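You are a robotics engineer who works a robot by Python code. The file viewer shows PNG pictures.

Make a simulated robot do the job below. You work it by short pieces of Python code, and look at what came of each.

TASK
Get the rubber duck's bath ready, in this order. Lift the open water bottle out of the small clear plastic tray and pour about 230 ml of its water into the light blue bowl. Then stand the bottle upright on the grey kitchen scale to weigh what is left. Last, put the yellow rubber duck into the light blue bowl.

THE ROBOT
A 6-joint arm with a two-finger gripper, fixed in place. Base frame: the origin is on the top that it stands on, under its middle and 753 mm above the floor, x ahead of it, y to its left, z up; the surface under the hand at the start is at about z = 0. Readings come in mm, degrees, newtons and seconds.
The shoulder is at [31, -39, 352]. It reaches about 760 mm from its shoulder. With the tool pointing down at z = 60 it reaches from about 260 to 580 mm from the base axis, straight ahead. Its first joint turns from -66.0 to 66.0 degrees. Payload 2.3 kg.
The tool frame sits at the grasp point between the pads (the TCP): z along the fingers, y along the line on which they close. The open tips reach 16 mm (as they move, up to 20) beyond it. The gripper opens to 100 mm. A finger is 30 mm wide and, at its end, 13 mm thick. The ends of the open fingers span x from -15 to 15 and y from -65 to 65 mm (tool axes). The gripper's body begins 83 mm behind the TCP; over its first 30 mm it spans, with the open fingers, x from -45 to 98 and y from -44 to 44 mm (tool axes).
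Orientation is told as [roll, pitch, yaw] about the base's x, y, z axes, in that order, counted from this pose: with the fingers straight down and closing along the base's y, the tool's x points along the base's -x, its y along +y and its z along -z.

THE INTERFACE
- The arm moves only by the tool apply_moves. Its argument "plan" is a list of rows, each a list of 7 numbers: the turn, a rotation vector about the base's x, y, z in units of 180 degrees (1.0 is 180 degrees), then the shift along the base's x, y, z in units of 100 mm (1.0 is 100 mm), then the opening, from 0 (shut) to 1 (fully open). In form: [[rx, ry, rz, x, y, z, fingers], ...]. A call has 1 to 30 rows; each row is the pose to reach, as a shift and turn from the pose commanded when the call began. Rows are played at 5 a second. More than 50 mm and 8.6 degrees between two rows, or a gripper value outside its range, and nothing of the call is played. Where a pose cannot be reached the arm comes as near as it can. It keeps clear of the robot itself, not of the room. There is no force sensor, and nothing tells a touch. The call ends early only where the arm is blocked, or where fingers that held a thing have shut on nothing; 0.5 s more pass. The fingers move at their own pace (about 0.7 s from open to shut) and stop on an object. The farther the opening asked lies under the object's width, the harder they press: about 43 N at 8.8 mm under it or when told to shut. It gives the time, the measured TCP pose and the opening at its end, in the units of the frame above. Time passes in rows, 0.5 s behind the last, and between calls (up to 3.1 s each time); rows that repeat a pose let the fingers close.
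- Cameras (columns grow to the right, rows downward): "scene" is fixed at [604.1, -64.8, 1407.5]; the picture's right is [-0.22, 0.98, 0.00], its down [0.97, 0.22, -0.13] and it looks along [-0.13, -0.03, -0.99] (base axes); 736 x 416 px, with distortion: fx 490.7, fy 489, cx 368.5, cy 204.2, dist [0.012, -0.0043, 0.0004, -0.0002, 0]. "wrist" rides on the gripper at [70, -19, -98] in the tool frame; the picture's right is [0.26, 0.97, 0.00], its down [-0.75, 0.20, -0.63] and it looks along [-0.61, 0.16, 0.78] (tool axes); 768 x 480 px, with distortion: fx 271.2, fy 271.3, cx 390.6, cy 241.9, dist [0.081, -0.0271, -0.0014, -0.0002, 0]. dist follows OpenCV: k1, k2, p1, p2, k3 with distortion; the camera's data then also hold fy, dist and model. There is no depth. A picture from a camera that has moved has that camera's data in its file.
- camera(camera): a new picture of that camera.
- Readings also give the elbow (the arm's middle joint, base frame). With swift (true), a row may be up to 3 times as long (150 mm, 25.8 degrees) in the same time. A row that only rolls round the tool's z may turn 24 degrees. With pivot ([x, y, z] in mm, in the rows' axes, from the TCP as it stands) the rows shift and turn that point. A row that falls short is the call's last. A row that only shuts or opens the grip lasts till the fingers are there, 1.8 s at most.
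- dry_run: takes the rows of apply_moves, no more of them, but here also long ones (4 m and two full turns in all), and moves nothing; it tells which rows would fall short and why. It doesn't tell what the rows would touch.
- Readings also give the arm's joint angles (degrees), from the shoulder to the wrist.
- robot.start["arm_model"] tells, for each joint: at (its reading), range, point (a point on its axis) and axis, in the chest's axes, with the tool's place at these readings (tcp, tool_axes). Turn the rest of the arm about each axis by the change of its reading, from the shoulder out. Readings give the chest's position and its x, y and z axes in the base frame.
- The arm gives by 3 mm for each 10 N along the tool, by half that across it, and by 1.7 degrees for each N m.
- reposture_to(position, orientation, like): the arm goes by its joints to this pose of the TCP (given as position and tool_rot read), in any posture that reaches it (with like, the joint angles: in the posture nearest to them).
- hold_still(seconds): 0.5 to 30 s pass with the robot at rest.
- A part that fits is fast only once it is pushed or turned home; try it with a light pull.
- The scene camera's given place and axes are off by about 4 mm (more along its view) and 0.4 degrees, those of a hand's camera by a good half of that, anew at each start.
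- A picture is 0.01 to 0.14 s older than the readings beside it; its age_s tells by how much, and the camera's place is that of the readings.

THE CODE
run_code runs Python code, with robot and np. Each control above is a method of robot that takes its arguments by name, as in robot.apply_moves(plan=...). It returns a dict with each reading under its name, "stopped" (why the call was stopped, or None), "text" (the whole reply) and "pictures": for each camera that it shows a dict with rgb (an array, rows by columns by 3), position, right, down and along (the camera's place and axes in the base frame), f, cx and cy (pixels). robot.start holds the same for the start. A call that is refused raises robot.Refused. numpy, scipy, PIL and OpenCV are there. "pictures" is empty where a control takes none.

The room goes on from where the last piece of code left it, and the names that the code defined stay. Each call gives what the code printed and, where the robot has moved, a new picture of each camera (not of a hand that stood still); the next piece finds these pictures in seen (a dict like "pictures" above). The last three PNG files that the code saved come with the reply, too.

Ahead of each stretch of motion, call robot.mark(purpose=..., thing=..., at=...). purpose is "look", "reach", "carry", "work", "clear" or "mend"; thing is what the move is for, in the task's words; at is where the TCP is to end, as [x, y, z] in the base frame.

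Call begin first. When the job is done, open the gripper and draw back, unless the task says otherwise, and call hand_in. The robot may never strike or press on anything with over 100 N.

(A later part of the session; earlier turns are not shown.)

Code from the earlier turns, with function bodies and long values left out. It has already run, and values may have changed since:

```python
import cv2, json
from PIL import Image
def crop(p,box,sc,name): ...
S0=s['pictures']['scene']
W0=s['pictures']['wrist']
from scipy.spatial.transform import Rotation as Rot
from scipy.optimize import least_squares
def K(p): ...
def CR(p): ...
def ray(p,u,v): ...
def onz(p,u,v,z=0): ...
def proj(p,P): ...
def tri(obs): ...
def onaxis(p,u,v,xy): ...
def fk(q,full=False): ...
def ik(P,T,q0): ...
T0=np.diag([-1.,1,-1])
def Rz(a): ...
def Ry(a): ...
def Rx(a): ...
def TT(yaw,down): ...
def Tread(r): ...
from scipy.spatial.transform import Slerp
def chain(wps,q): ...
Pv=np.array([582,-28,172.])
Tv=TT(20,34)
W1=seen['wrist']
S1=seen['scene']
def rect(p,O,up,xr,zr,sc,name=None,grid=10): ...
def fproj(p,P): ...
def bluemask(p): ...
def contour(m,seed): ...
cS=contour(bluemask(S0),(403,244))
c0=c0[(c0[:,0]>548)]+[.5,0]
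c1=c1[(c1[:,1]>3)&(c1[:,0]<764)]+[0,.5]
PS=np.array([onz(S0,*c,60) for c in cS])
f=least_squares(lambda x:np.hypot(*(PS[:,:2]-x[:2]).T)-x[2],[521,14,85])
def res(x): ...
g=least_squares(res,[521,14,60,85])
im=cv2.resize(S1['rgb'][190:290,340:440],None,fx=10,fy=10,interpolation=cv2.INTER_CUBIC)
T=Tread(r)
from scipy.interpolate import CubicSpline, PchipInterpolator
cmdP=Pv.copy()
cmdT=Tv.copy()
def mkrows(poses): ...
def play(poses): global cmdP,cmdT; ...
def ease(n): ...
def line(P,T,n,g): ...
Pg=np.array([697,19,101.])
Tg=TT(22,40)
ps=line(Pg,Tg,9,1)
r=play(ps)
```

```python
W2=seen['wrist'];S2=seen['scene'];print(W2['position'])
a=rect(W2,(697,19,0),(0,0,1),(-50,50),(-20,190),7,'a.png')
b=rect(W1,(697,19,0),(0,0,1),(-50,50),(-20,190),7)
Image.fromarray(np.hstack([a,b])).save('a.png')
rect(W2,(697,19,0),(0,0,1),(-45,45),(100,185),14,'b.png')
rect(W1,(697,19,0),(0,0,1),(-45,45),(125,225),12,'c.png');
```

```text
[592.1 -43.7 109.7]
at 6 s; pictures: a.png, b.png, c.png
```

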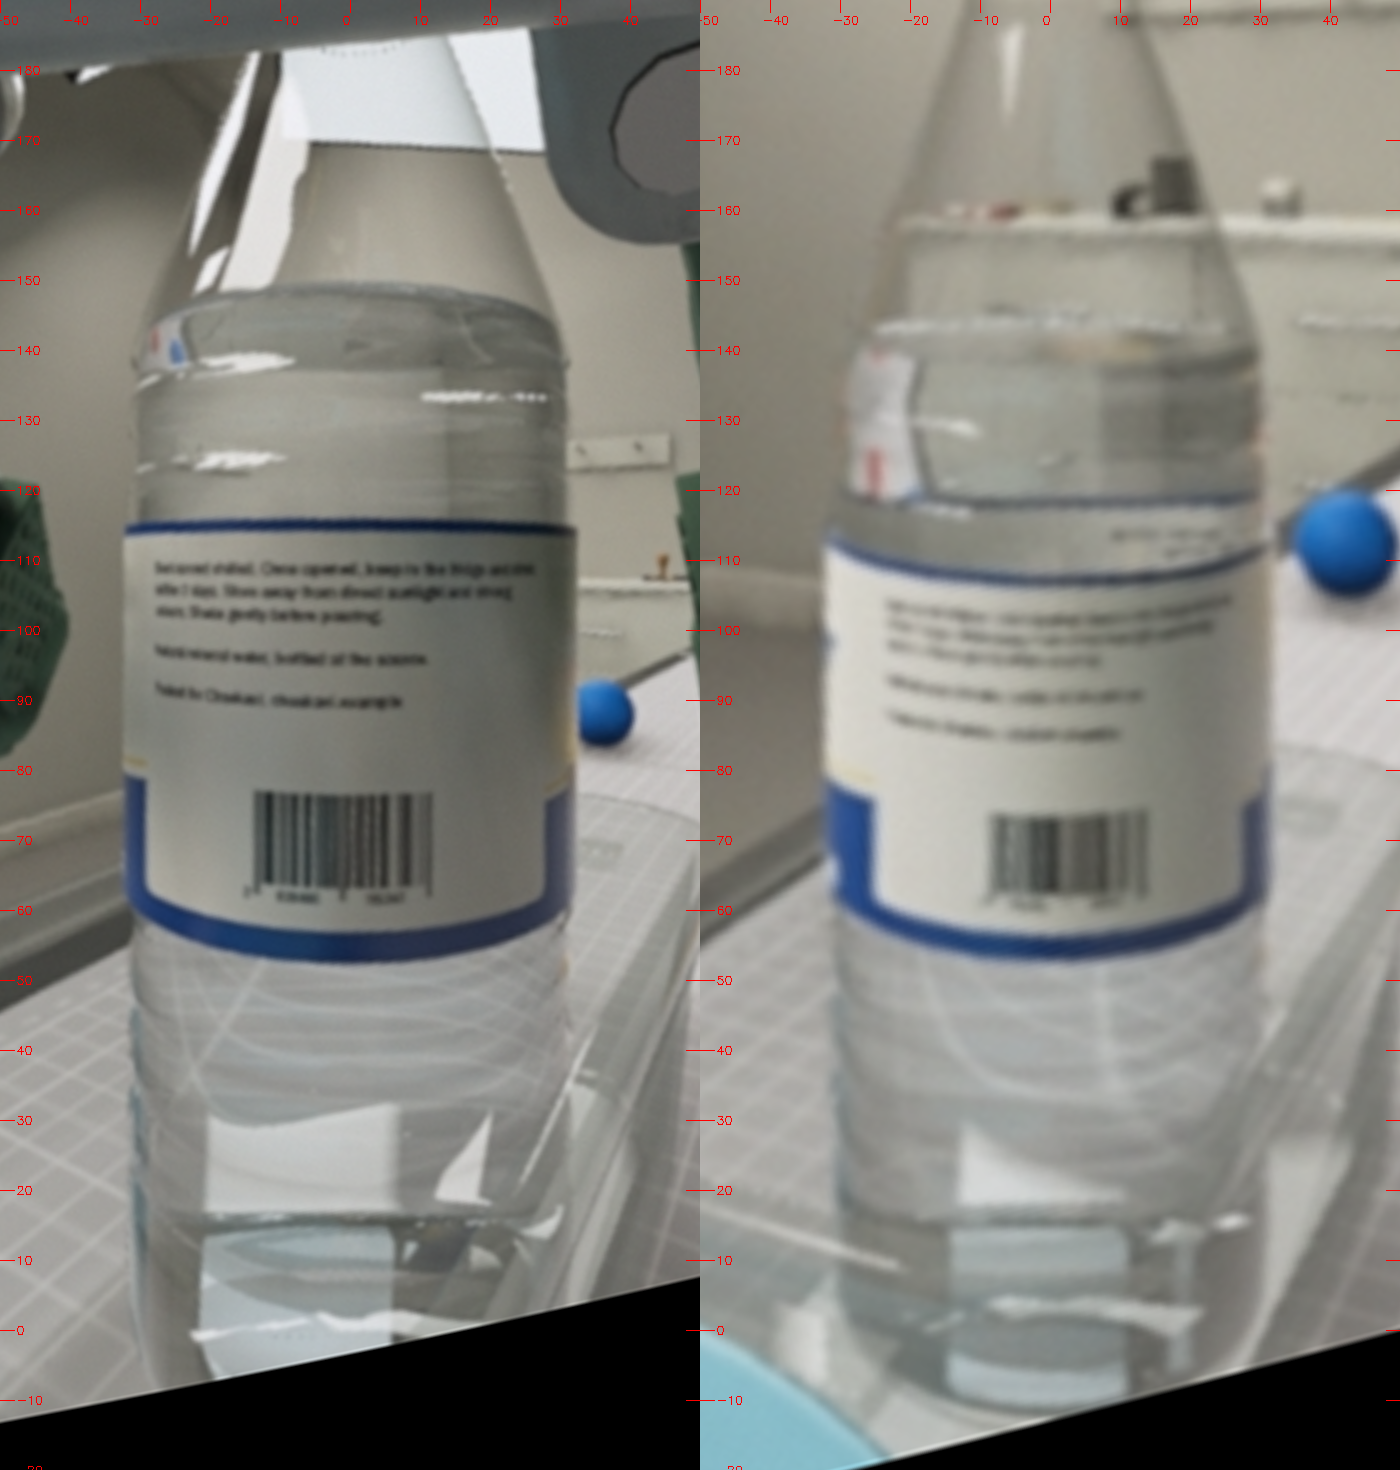

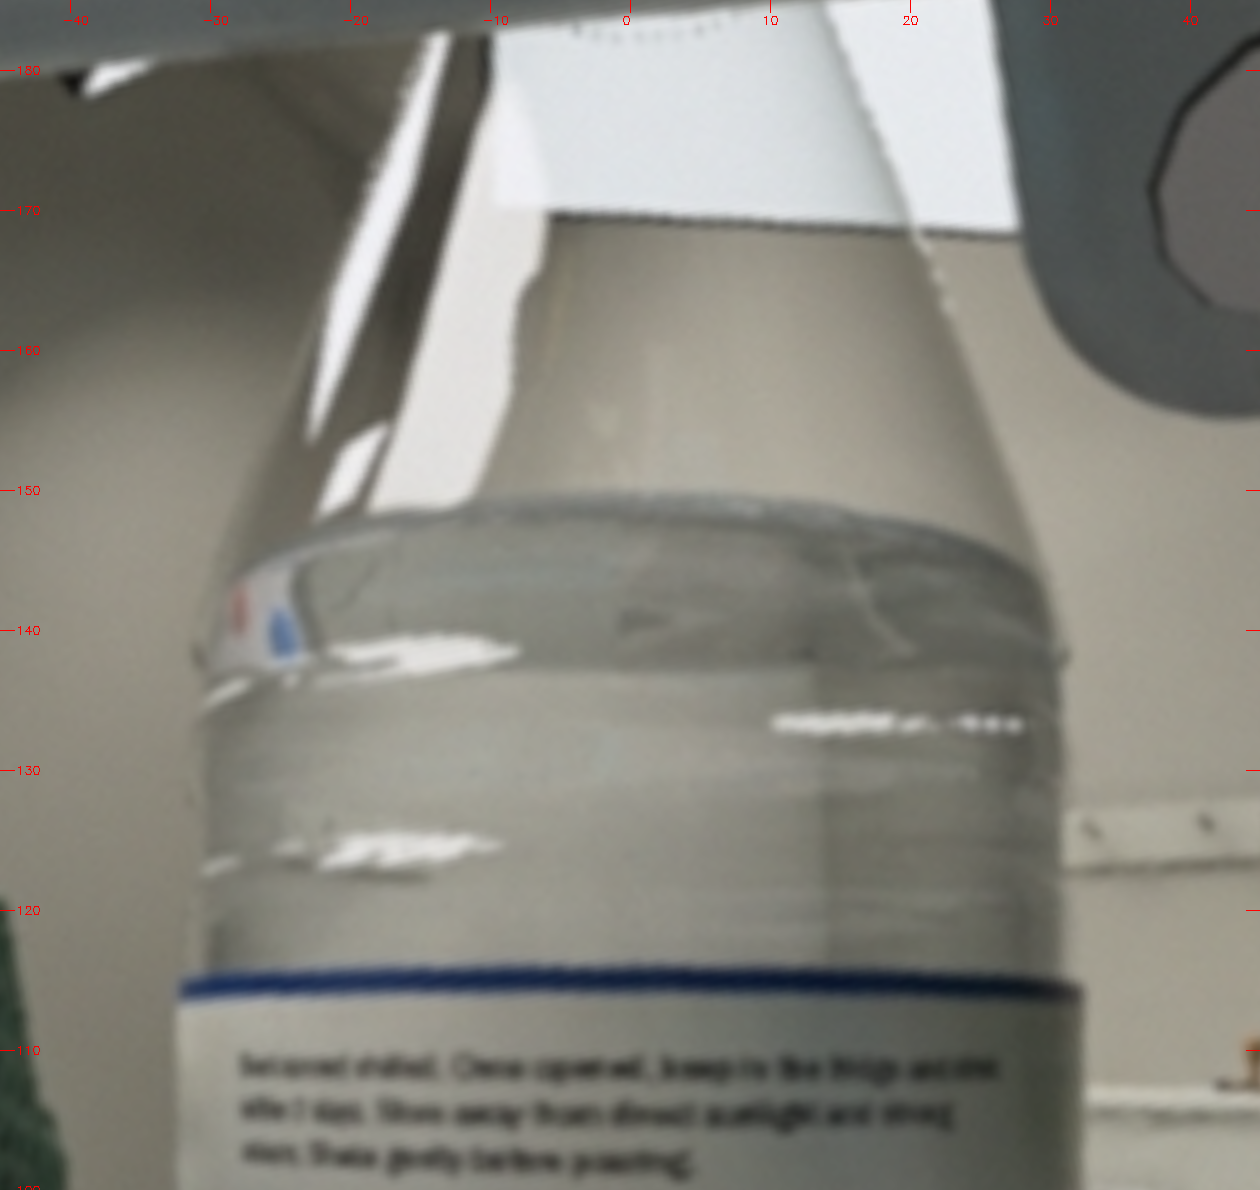

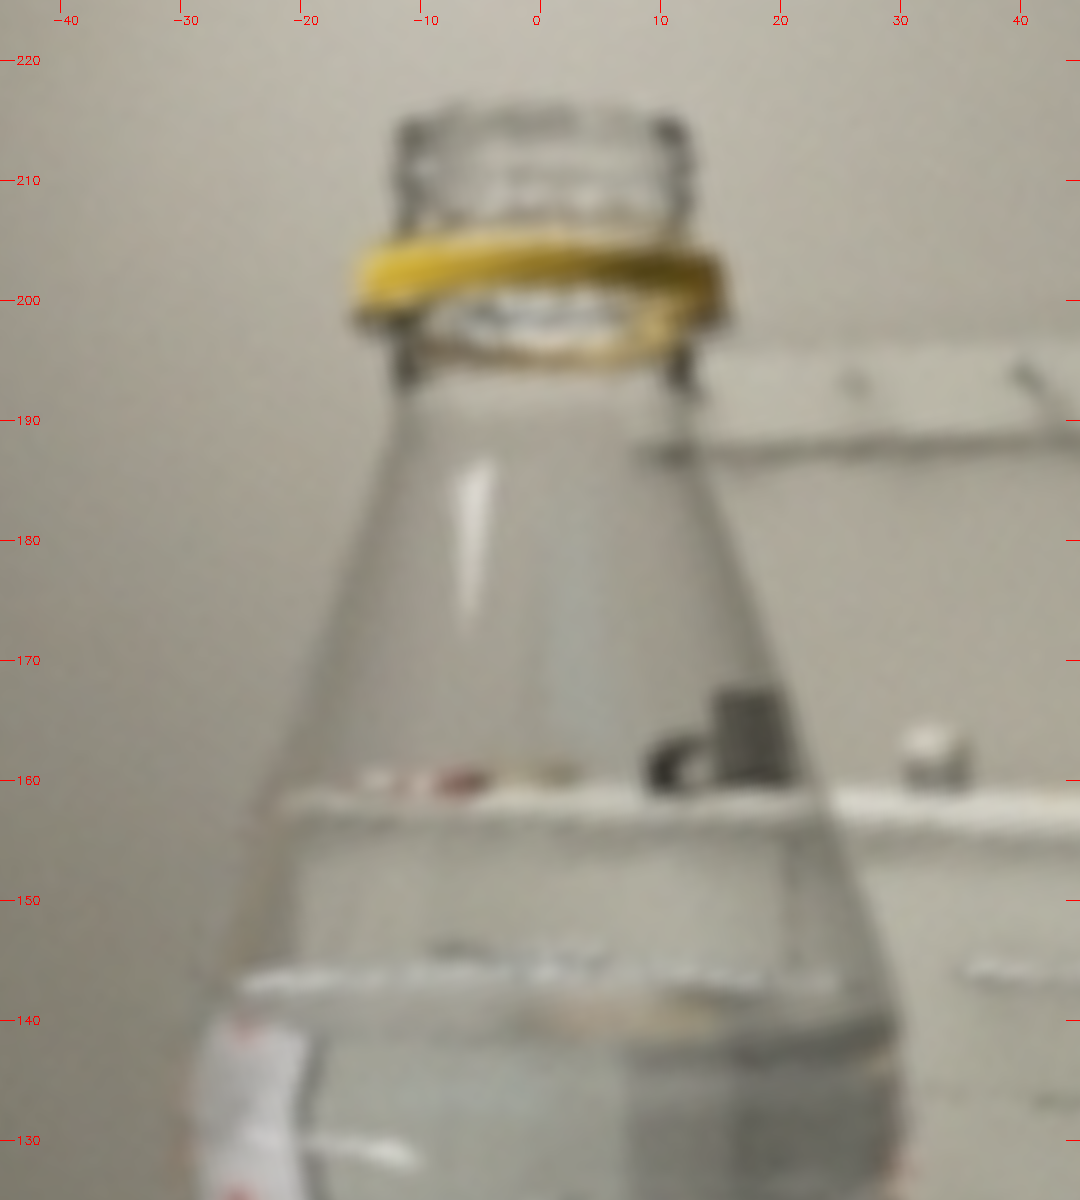

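```python
G=0.55
r=play([(cmdP,cmdT,G)])
```

```text
6.8 [697.8, 17.8, 100.5] [-0.1, -50.2, 22.2] 60.4 [4.5, 80.2, 0.0, 50.9, -95.4, -20.0, 78.0] None cmd [697.  19. 101.] [ -0. -50.  22.] []
at 7 s; pictures: scene, wrist
```

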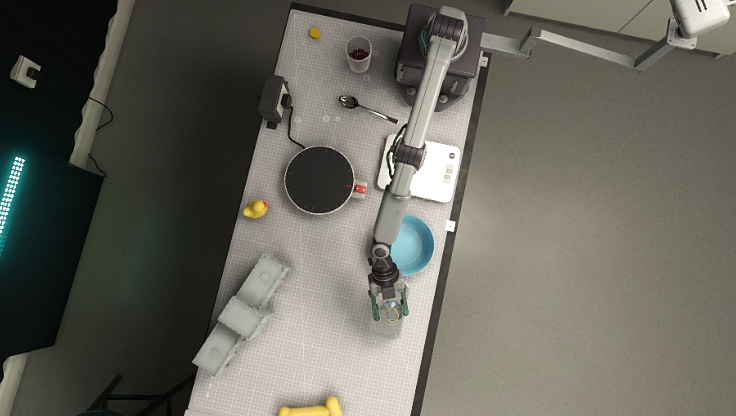

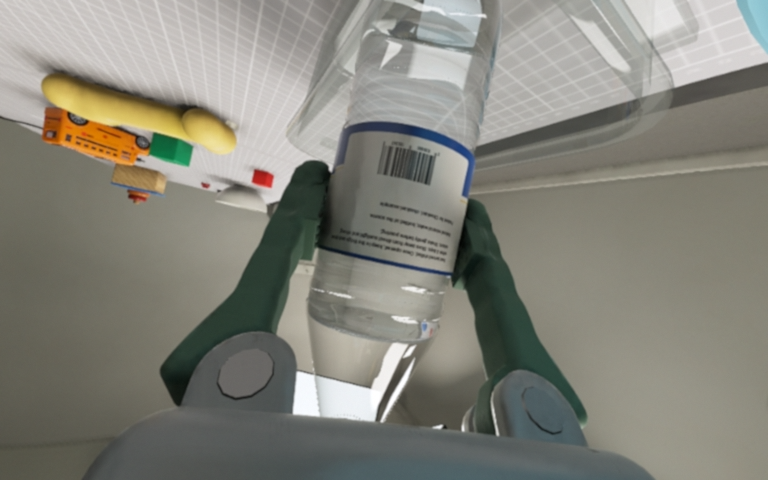

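```python
W3=seen['wrist'];r3=r
# bottle frame: origin on axis at z=0 of base at grasp, axes = Rz(22)
B3=Rz(22);O3=np.array([697.2,18.6,0])
prof=np.array([(7,25),(14,29.4),(135,29.4),(140,28.8),(150,25.8),(160,22.3),(170,18.8),(180,15.2),(190,11.8),(194,10.7),(214.5,10.7)])
zz=np.arange(7.125,214.5,.25);rr=np.interp(zz,*prof.T)
def vol(phi,H):
    # water below height H (world up, measured from bottle origin)
    c,s=np.cos(np.radians(phi)),max(np.sin(np.radians(phi)),1e-6)
    d=np.clip((H-zz*c)/s/rr,-1,1)
    return float(np.sum(rr**2*(np.arccos(-d)+d*np.sqrt(1-d*d)))*.25/1000)
def Hlip(phi): return 214.5*np.cos(np.radians(phi))-10.7*np.sin(np.radians(phi))
V0=vol(0,140);print(V0,vol(0,215))
print([(p,round(vol(p,Hlip(p)))) for p in range(66,94,2)])
BOWL=np.array([517,18.5]);PSI=10
pd_=Rz(PSI)@[0,1,0]
LIPxy=BOWL-25*pd_[:2]
def Bm(psi,phi): return Rz(psi)@Rx(-phi)
lipv=np.array([0,10.7,114.])
def pourpose(phi):
    B=Bm(PSI,phi);l=B@lipv
    z=np.interp(phi,[50,60,68,74,89,95],[168,148,135,126,110,106])
    return np.r_[LIPxy,z]-l,B@TT(0,40),G
def clear(P,T):
    B=T@TT(0,40).T
    a=np.linspace(0,2*np.pi,24)
    bp=np.vstack([np.c_[(r_+2)*np.cos(a),(r_+2)*np.sin(a),0*a+z-100.5] for z,r_ in [(2,27)]+list(zip(zz[::30],rr[::30]))])@B.T+P
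    gp=np.array([(x,y,z) for x in np.linspace(-45,98,12) for y in np.linspace(-44,44,7) for z in(-83,-98,-113)]+[(x,y,z) for x in (-45,0,45) for y in (-45,0,45) for z in(-140,-180,-213,-250)]+[(x,y,z) for x in (-15,15) for y in (-50,50) for z in(20,-20,-50,-80)])@T.T+P
    def db(Q):
        d=np.hypot(*(Q[:,:2]-BOWL).T);return np.hypot(np.maximum(d-85,0),np.maximum(Q[:,2]-62,0)).min()
    return np.array([bp[:,2].min(),db(bp),gp[:,2].min(),db(gp)]).round(0)
Pe=pourpose(66)[0];print(Pe,pourpose(89)[0])
tk=[0,1.3,2.2,3.2,4.4,5.8]
kp=np.array([[697,19,101,22,0],[696,18,166,22,0],[668,-22,192,20,2],[600,-90,178,15,17],[548,-116,134,11,47],[*Pe,PSI,66]])
def spl(tk,kp,ts):
    tk=np.array(tk,float);kp=np.array(kp,float)
    f=PchipInterpolator(np.r_[tk[0]-1,tk,tk[-1]+1],np.vstack([kp[0],kp,kp[-1]]));return f(ts)
path=spl(tk,kp,np.arange(1,30)*.2)
ps=[(k[:3],Bm(k[3],k[4])@TT(0,40),G) for k in path]
q=r['joint angles']
for k,(P,T,g) in zip(path,ps):
    q,e=ik(P,T,q);print(k.round(1),clear(P,T),q.round(0))
for phi in (70,74,80,85,90,93):
    P,T,g=pourpose(phi);q,e=ik(P,T,q);print(phi,P,clear(P,T),q.round(0))
print(robot.dry_run(plan=mkrows(ps))['text'])
```

```text
358.17900574957787 436.95276562137974
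[(66, 418), (68, 413), (70, 405), (72, 396), (74, 383), (76, 367), (78, 345), (80, 314), (82, 276), (84, 235), (86, 194), (88, 152), (90, 112), (92, 75)]
[ 540.18 -112.97  101.66] [ 541.17 -118.56  118.71]
[697.   19.  104.2  22.    0. ] [ 6. 64. 80. 20.] [  4.  79.   0.  52. -95. -20.  77.]
[696.9  18.9 112.6  22.    0. ] [14. 64. 88. 29.] [  4.  78.   0.  53. -96. -20.  78.]
[696.8  18.8 124.4  22.    0. ] [ 26.  63. 100.  41.] [  4.  76.   0.  55. -97. -20.  80.]
[696.6  18.6 137.7  22.    0. ] [ 39.  63. 113.  54.] [  5.  74.   0.  56. -99. -20.  82.]
[696.4  18.4 150.8  22.    0. ] [ 52.  63. 126.  67.] [   5.   72.    0.   57. -101.  -20.   84.]
[696.2  18.2 161.8  22.    0. ] [ 63.  64. 137.  78.] [   5.   70.    0.   58. -104.  -21.   87.]
[695.3  17.  169.7  22.    0. ] [ 71.  65. 145.  86.] [   5.   69.    0.   59. -105.  -21.   88.]
[691.4  11.  177.5  21.7   0.3] [ 79.  63. 153.  94.] [   5.   67.    0.   61. -103.  -21.   86.]
[684.8   1.1 184.7  21.2   0.7] [ 86.  60. 160. 100.] [   6.   65.    0.   65. -100.  -20.   82.]
[676.6 -10.5 190.   20.6   1.3] [ 91.  58. 165. 105.] [  7.  62.   0.  69. -96. -20.  77.]
[668. -22. 192.  20.   2.] [ 93.  54. 166. 107.] [  8.  61.   0.  72. -90. -20.  70.]
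[657.2 -34.9 191.2  19.2   3.5] [ 91.  50. 164. 105.] [  9.  59.   0.  77. -82. -20.  60.]
[643.1 -50.4 189.   18.2   6. ] [ 88.  46. 160. 101.] [ 10.  57.   0.  83. -68. -19.  44.]
[627.5 -66.4 185.8  17.    9.4] [ 84.  45. 154.  95.] [ 11.  55.   0.  89. -53. -20.  25.]
[612.5 -80.4 182.   15.9  13.2] [ 80.  48. 147.  87.] [ 12.  54.   0.  94. -38. -22.   8.]
[600. -90. 178.  15.  17.] [ 75.  52. 140.  80.] [ 12.  53.   0.  99. -26. -25.  -7.]
[589.  -96.6 172.8  14.2  21.3] [ 70.  55. 132.  72.] [ 12.  53.   0. 103. -15. -29. -19.]
[ 577.9 -102.7  165.6   13.4   26.5] [ 65.  60. 121.  63.] [ 11.  54.   0. 106.  -6. -35. -31.]
[ 567.5 -108.   157.3   12.6   32.1] [ 58.  62. 110.  54.] [ 11.  55.   0. 110.   1. -42. -40.]
[ 558.5 -112.2  148.7   11.9   37.7] [53. 63. 99. 47.] [ 10.  57.   0. 112.   7. -49. -47.]
[ 551.8 -115.   140.7   11.4   42.8] [49. 61. 89. 43.] [  9.  60.   0. 113.  11. -55. -52.]
[ 548. -116.  134.   11.   47.] [46. 57. 81. 41.] [  8.  62.   0. 113.  13. -59. -56.]
[ 546.1 -115.8  128.    10.8   50.7] [43. 53. 74. 36.] [  7.  65.   0. 113.  16. -63. -59.]
[ 544.4 -115.4  121.8   10.6   54.4] [41. 47. 67. 31.] [  6.  67.   0. 112.  18. -67. -62.]
[ 542.9 -114.8  115.7   10.4   58. ] [39. 41. 60. 25.] [  5.  70.   0. 111.  20. -70. -64.]
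[ 541.8 -114.2  110.2   10.2   61.1] [37. 35. 55. 17.] [  4.  72.   0. 110.  22. -73. -66.]
[ 540.9 -113.6  105.7   10.1   63.7] [36. 30. 50. 11.] [  3.  74.   0. 109.  23. -76. -68.]
[ 540.4 -113.1  102.8   10.    65.4] [35. 26. 47.  8.] [  3.  75.   0. 108.  24. -77. -69.]
[ 540.2 -113.   101.7   10.    66. ] [35. 25. 46.  7.] [  3.  76.   0. 108.  24. -78. -70.]
70 [ 540.58 -115.22  103.06] [42. 25. 48.  9.] [  3.  77.   0. 106.  25. -80. -73.]
74 [ 540.88 -116.94  104.86] [50. 25. 50.  7.] [  3.  78.   0. 105.  26. -83. -76.]
80 [ 541.16 -118.51  110.34] [65. 27. 57. 10.] [  2.  80.   0. 104.  27. -87. -80.]
85 [ 541.22 -118.88  114.99] [76. 29. 63. 10.] [  2.  81.   0. 103.  28. -90. -84.]
90 [ 541.14 -118.39  120.03] [89. 31. 70. 11.] [  2.  83.   0. 102.  28. -94. -88.]
93 [ 541.01 -117.68  123.98] [91. 32. 69. 11.] [  2.  83.   0. 101.  28. -96. -90.]
every row is in reach
at 7 s; pictures: scene, wrist
```

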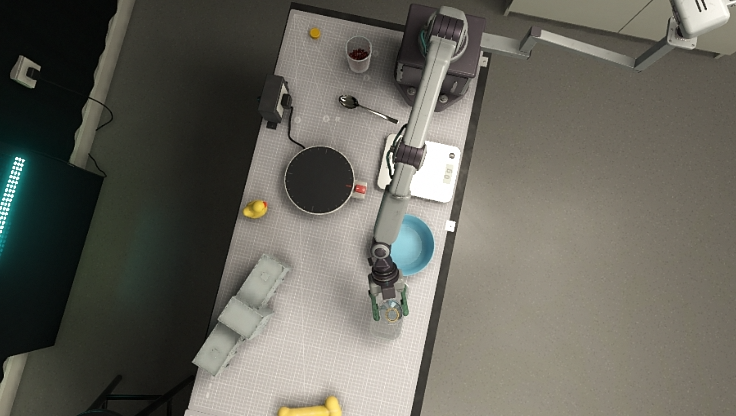

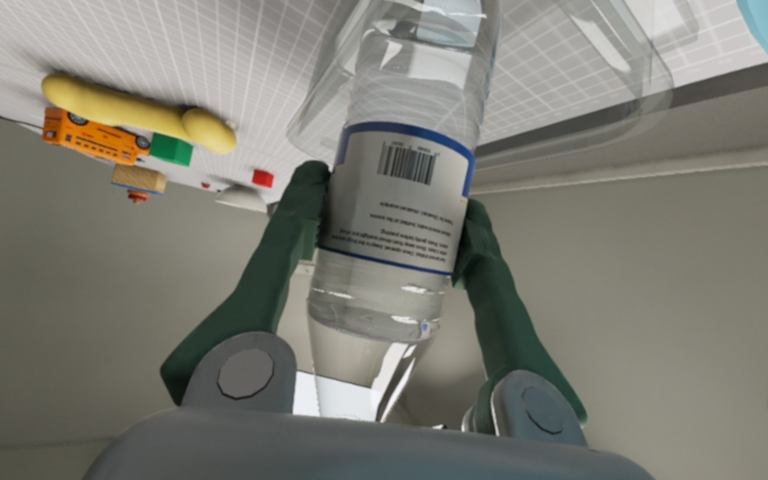

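```python
S0c=dict(S0);S0c['position']=S0['position']+[-3.5,4.5,0]
sw=tri([(S0c,359.7,188.7),(W0,482,190)]);print('switch',sw,'mark',tri([(S0c,348.3,185.3),(W0,467,188)]))
def pourpose(phi):
    B=Bm(PSI,phi);l=B@lipv
    zt=np.interp(phi,[60,70,92],[110,111,125])
    return np.r_[LIPxy-l[:2],zt],B@TT(0,40),G
Pe=pourpose(70)[0]
tk=[0,1.3,2.2,3.2,4.4,6.0]
kp=np.array([[697,19,101,22,0],[696,18,166,22,0],[668,-22,192,20,2],[600,-90,180,15,17],[548,-115,141,11,47],[*Pe,PSI,70]])
path=spl(tk,kp,np.arange(1,31)*.2)
ps=[(k[:3],Bm(k[3],k[4])@TT(0,40),G) for k in path]
print(np.min([clear(P,T) for P,T,g in ps],0))
assert sw[0][2]<45
robot.mark(purpose="carry",thing="open water bottle",at=Pe.round(1).tolist())
r=play(ps)
```

```text
switch (array([ 388.36, -133.53,   31.64]), [0.8, 0.8]) mark (array([ 387.32, -166.23,   41.67]), [1.1, 1.1])
[ 6. 32. 56. 15.]
13.0 [540.5, -116.4, 111.9] [-76.7, -15.2, 58.4] 60.4 [3.1, 75.3, 0.0, 107.5, 24.7, -79.7, -73.1] None cmd [ 540.58 -115.22  111.  ] [-76.83 -15.19  58.24] []
at 13 s; pictures: scene, wrist
```

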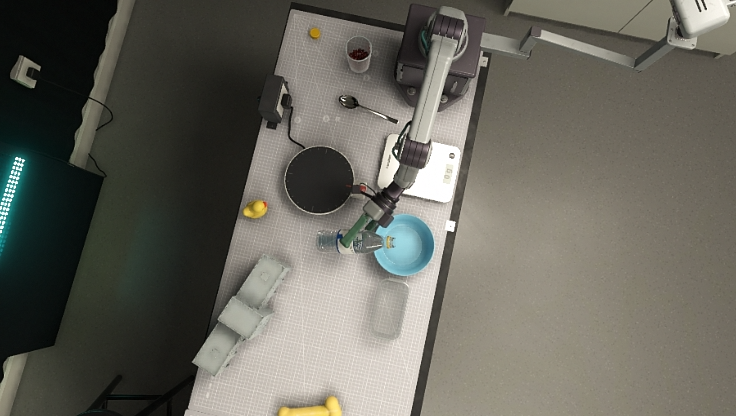

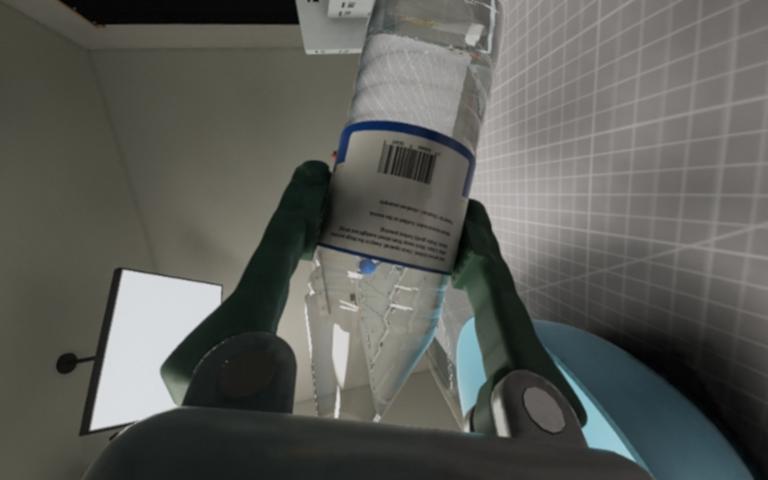

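```python
W4=seen['wrist'];S4=seen['scene']
def orth(M):
    u,_,v=np.linalg.svd(M);return u@v
Bc=orth(CR(W3))@B3;Oc=orth(CR(W3))@(O3-W3['position'])
def bpose(W):
    C=orth(CR(W));return C.T@Bc,C.T@Oc+W['position']
from scipy.optimize import brentq
def view(W,Vs=(),name='a.png',sc=7,zr=(-20,190),xr=(-45,45),gain=1.4):
    B,O=bpose(W);ax=B[:,2];phi=np.degrees(np.arccos(ax[2]))
    W_=dict(W);W_['rgb']=np.clip(W['rgb'].astype(float)*gain,0,255).astype(np.uint8)
    im=rect(W_,O,ax,xr,zr,sc);raw=im.copy()
    c=np.array(W['position']);v=O-c;v-=ax*(v@ax);v/=np.linalg.norm(v);rt=np.cross(v,ax)
    def topx(P):
        d=P-c;X=c+d*((O-c)@v)/(d@v)-O;return int(round((X@rt-xr[0])*sc)),int(round((zr[1]-X@ax)*sc))
    up=np.array([0,0,1.])-ax*ax[2];up/=np.linalg.norm(up);sd=np.cross(ax,up);sd*=-np.sign(sd@v)
    for V,col in zip(Vs,[(255,0,0),(0,200,0),(0,0,255),(255,255,0)]):
        H=brentq(lambda h:vol(phi,h)-V,-60,250);print('tilt',round(phi,2),'V',V,'head',round(H-Hlip(phi),2))
        for z,r_ in zip(zz[::16],rr[::16]):
            d=(H-z*ax[2])/up[2]
            if abs(d)<r_:
                cv2.circle(im,topx(O+ax*z+up*d+sd*np.sqrt(r_*r_-d*d)),2,col,-1)
                cv2.circle(im,topx(O+ax*z+up*d-sd*np.sqrt(r_*r_-d*d)),1,col,-1)
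    Image.fromarray(np.hstack([raw,im])).save(name)
view(W4,[358])
crop(S4,(300,180,450,290),8,'b.png')
```

```text
tilt 69.71 V 358 head -11.18
at 13 s; pictures: a.png, b.png
```

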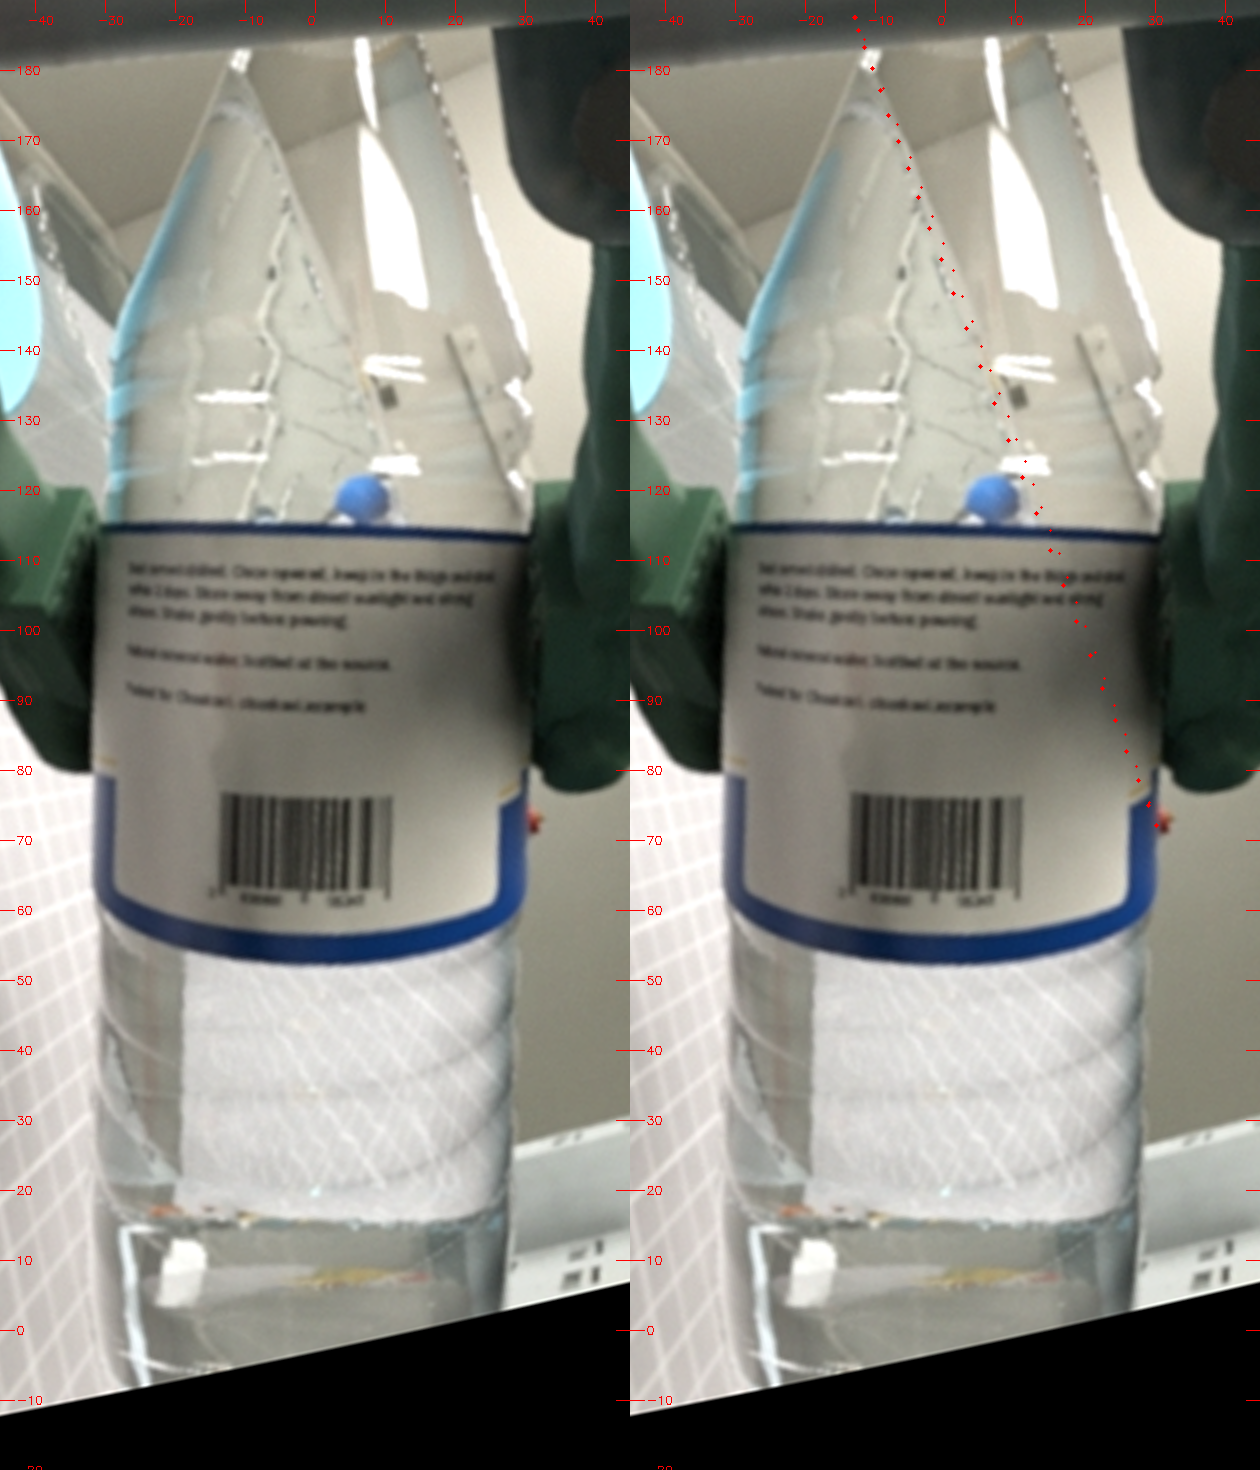

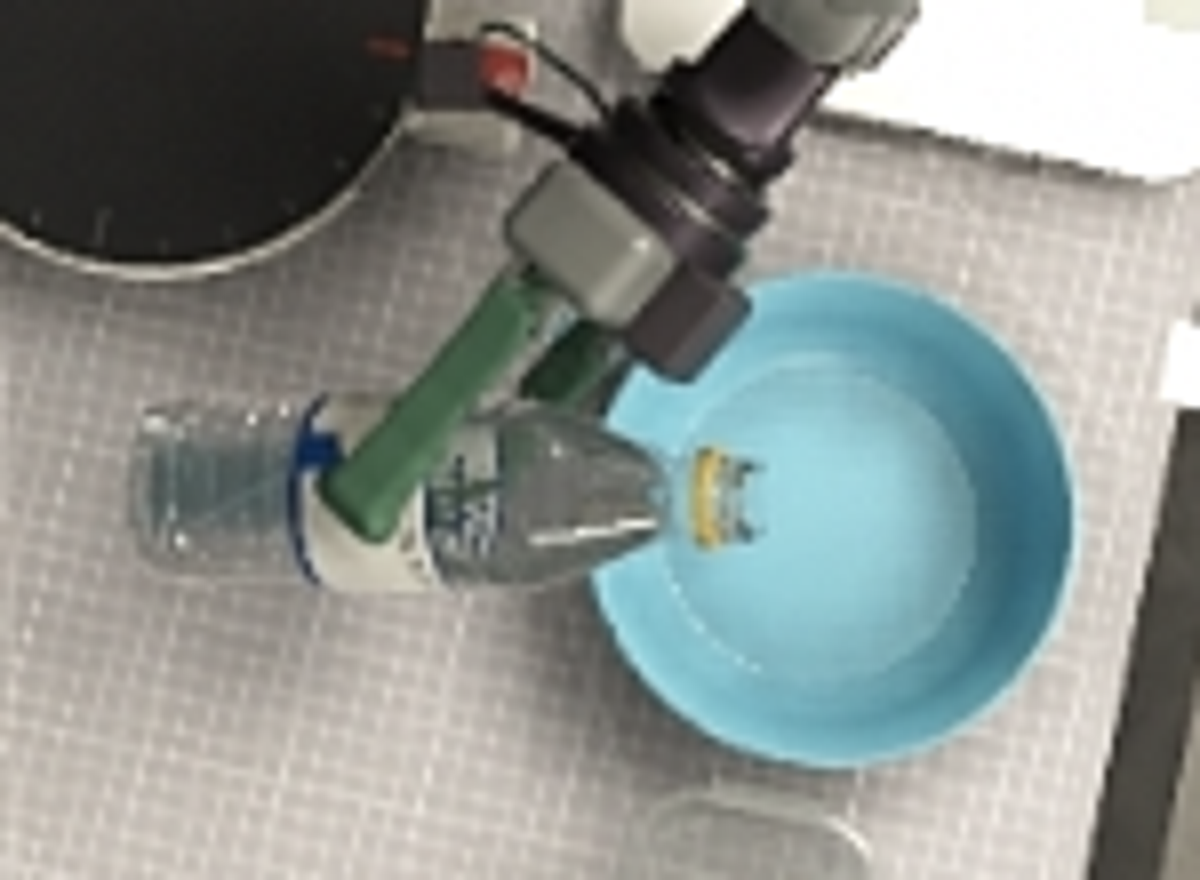

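```python
phis=spl([0,1.2,5.0,6.0],[[70],[77.5],[87.3],[88.5]],np.arange(1,31)*.2)[:,0]
ps=[pourpose(p) for p in phis]
robot.mark(purpose="work",thing="pour water from the bottle into the light blue bowl",at=ps[-1][0].round(1).tolist())
r=play(ps)
c=robot.camera(camera='wrist');W5=c['pictures']['wrist'];print(c.get('clock'))
view(W5,[200,180,160],'a.png')
```

```text
19.5 [539.9, -117.8, 122.5] [-89.0, -1.3, 60.0] 60.0 [1.8, 81.4, 0.0, 102.8, 28.2, -92.7, -86.7] None cmd [ 541.18 -118.63  122.77] [-89.04  -1.15  59.99] []
None
tilt 88.2 V 200 head 5.23
tilt 88.2 V 180 head 3.27
tilt 88.2 V 160 head 1.26
at 20 s; pictures: scene, wrist, a.png
```

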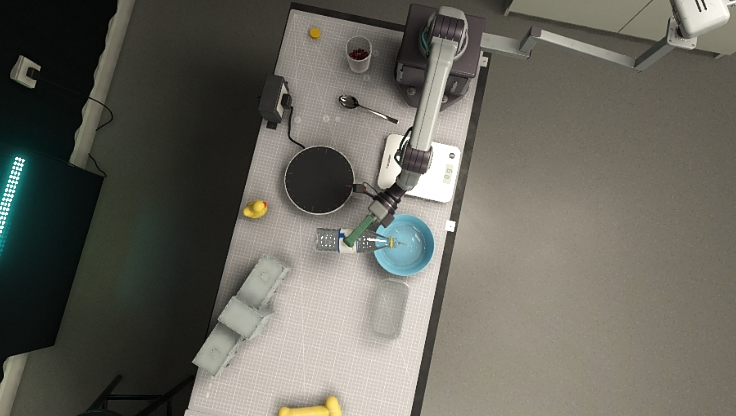

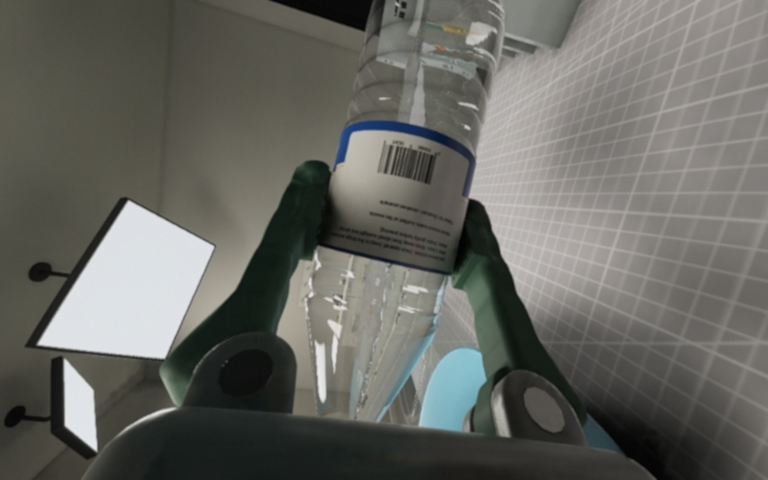

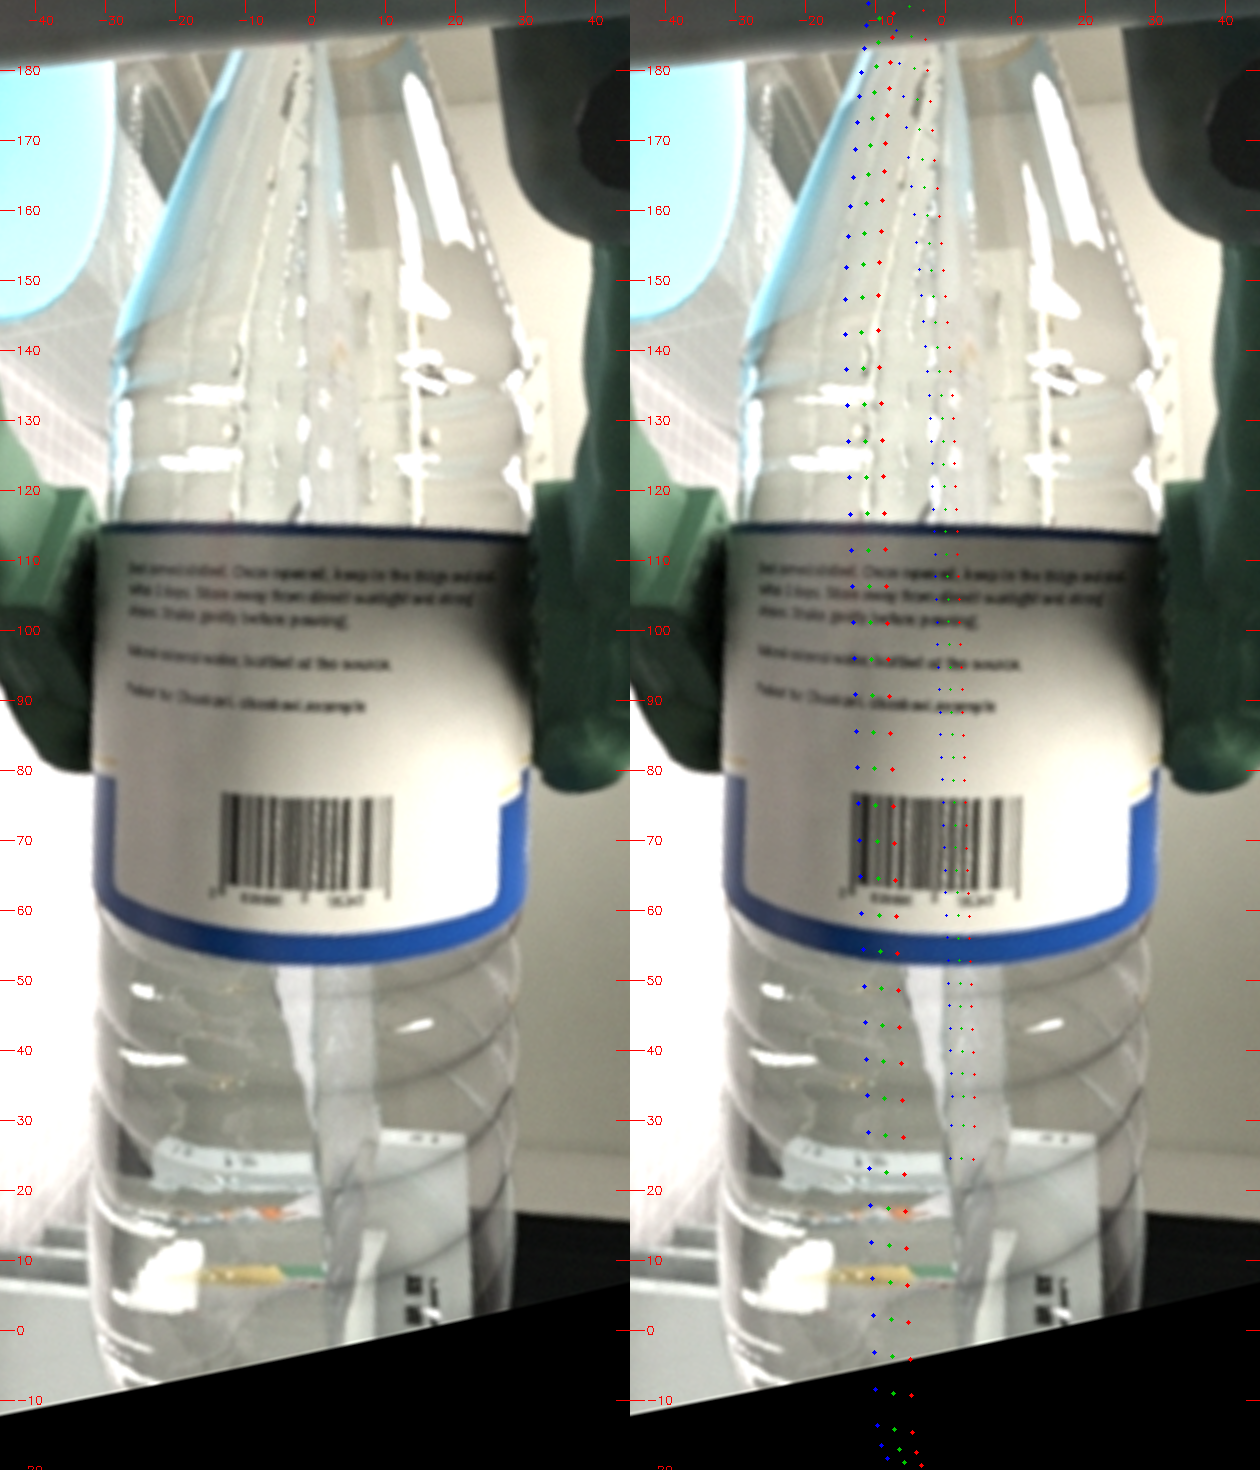

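```python
W5b=seen['wrist'];S5=seen['scene']
c=robot.camera(camera='wrist');W6=c['pictures']['wrist'];print(c['text'])
Bc0,Oc0=Bc.copy(),Oc.copy()
def setsag(a):
    global Bc,Oc
    piv=Oc0+Bc0@[0,0,99];Bc=Bc0@Rx(a);Oc=piv-Bc@[0,0,99]
setsag(1.13)
view(W5,[270,250,230],'a.png',gain=1.1)
view(W6,[240,220,200],'b.png',gain=1.1)
crop(S5,(300,180,450,290),8,'c.png')
```

```text
taken
tilt 87.07 V 270 head 9.73
tilt 87.07 V 250 head 7.77
tilt 87.07 V 230 head 5.83
tilt 87.07 V 240 head 6.8
tilt 87.07 V 220 head 4.85
tilt 87.07 V 200 head 2.89
at 23 s; pictures: a.png, b.png, c.png
```

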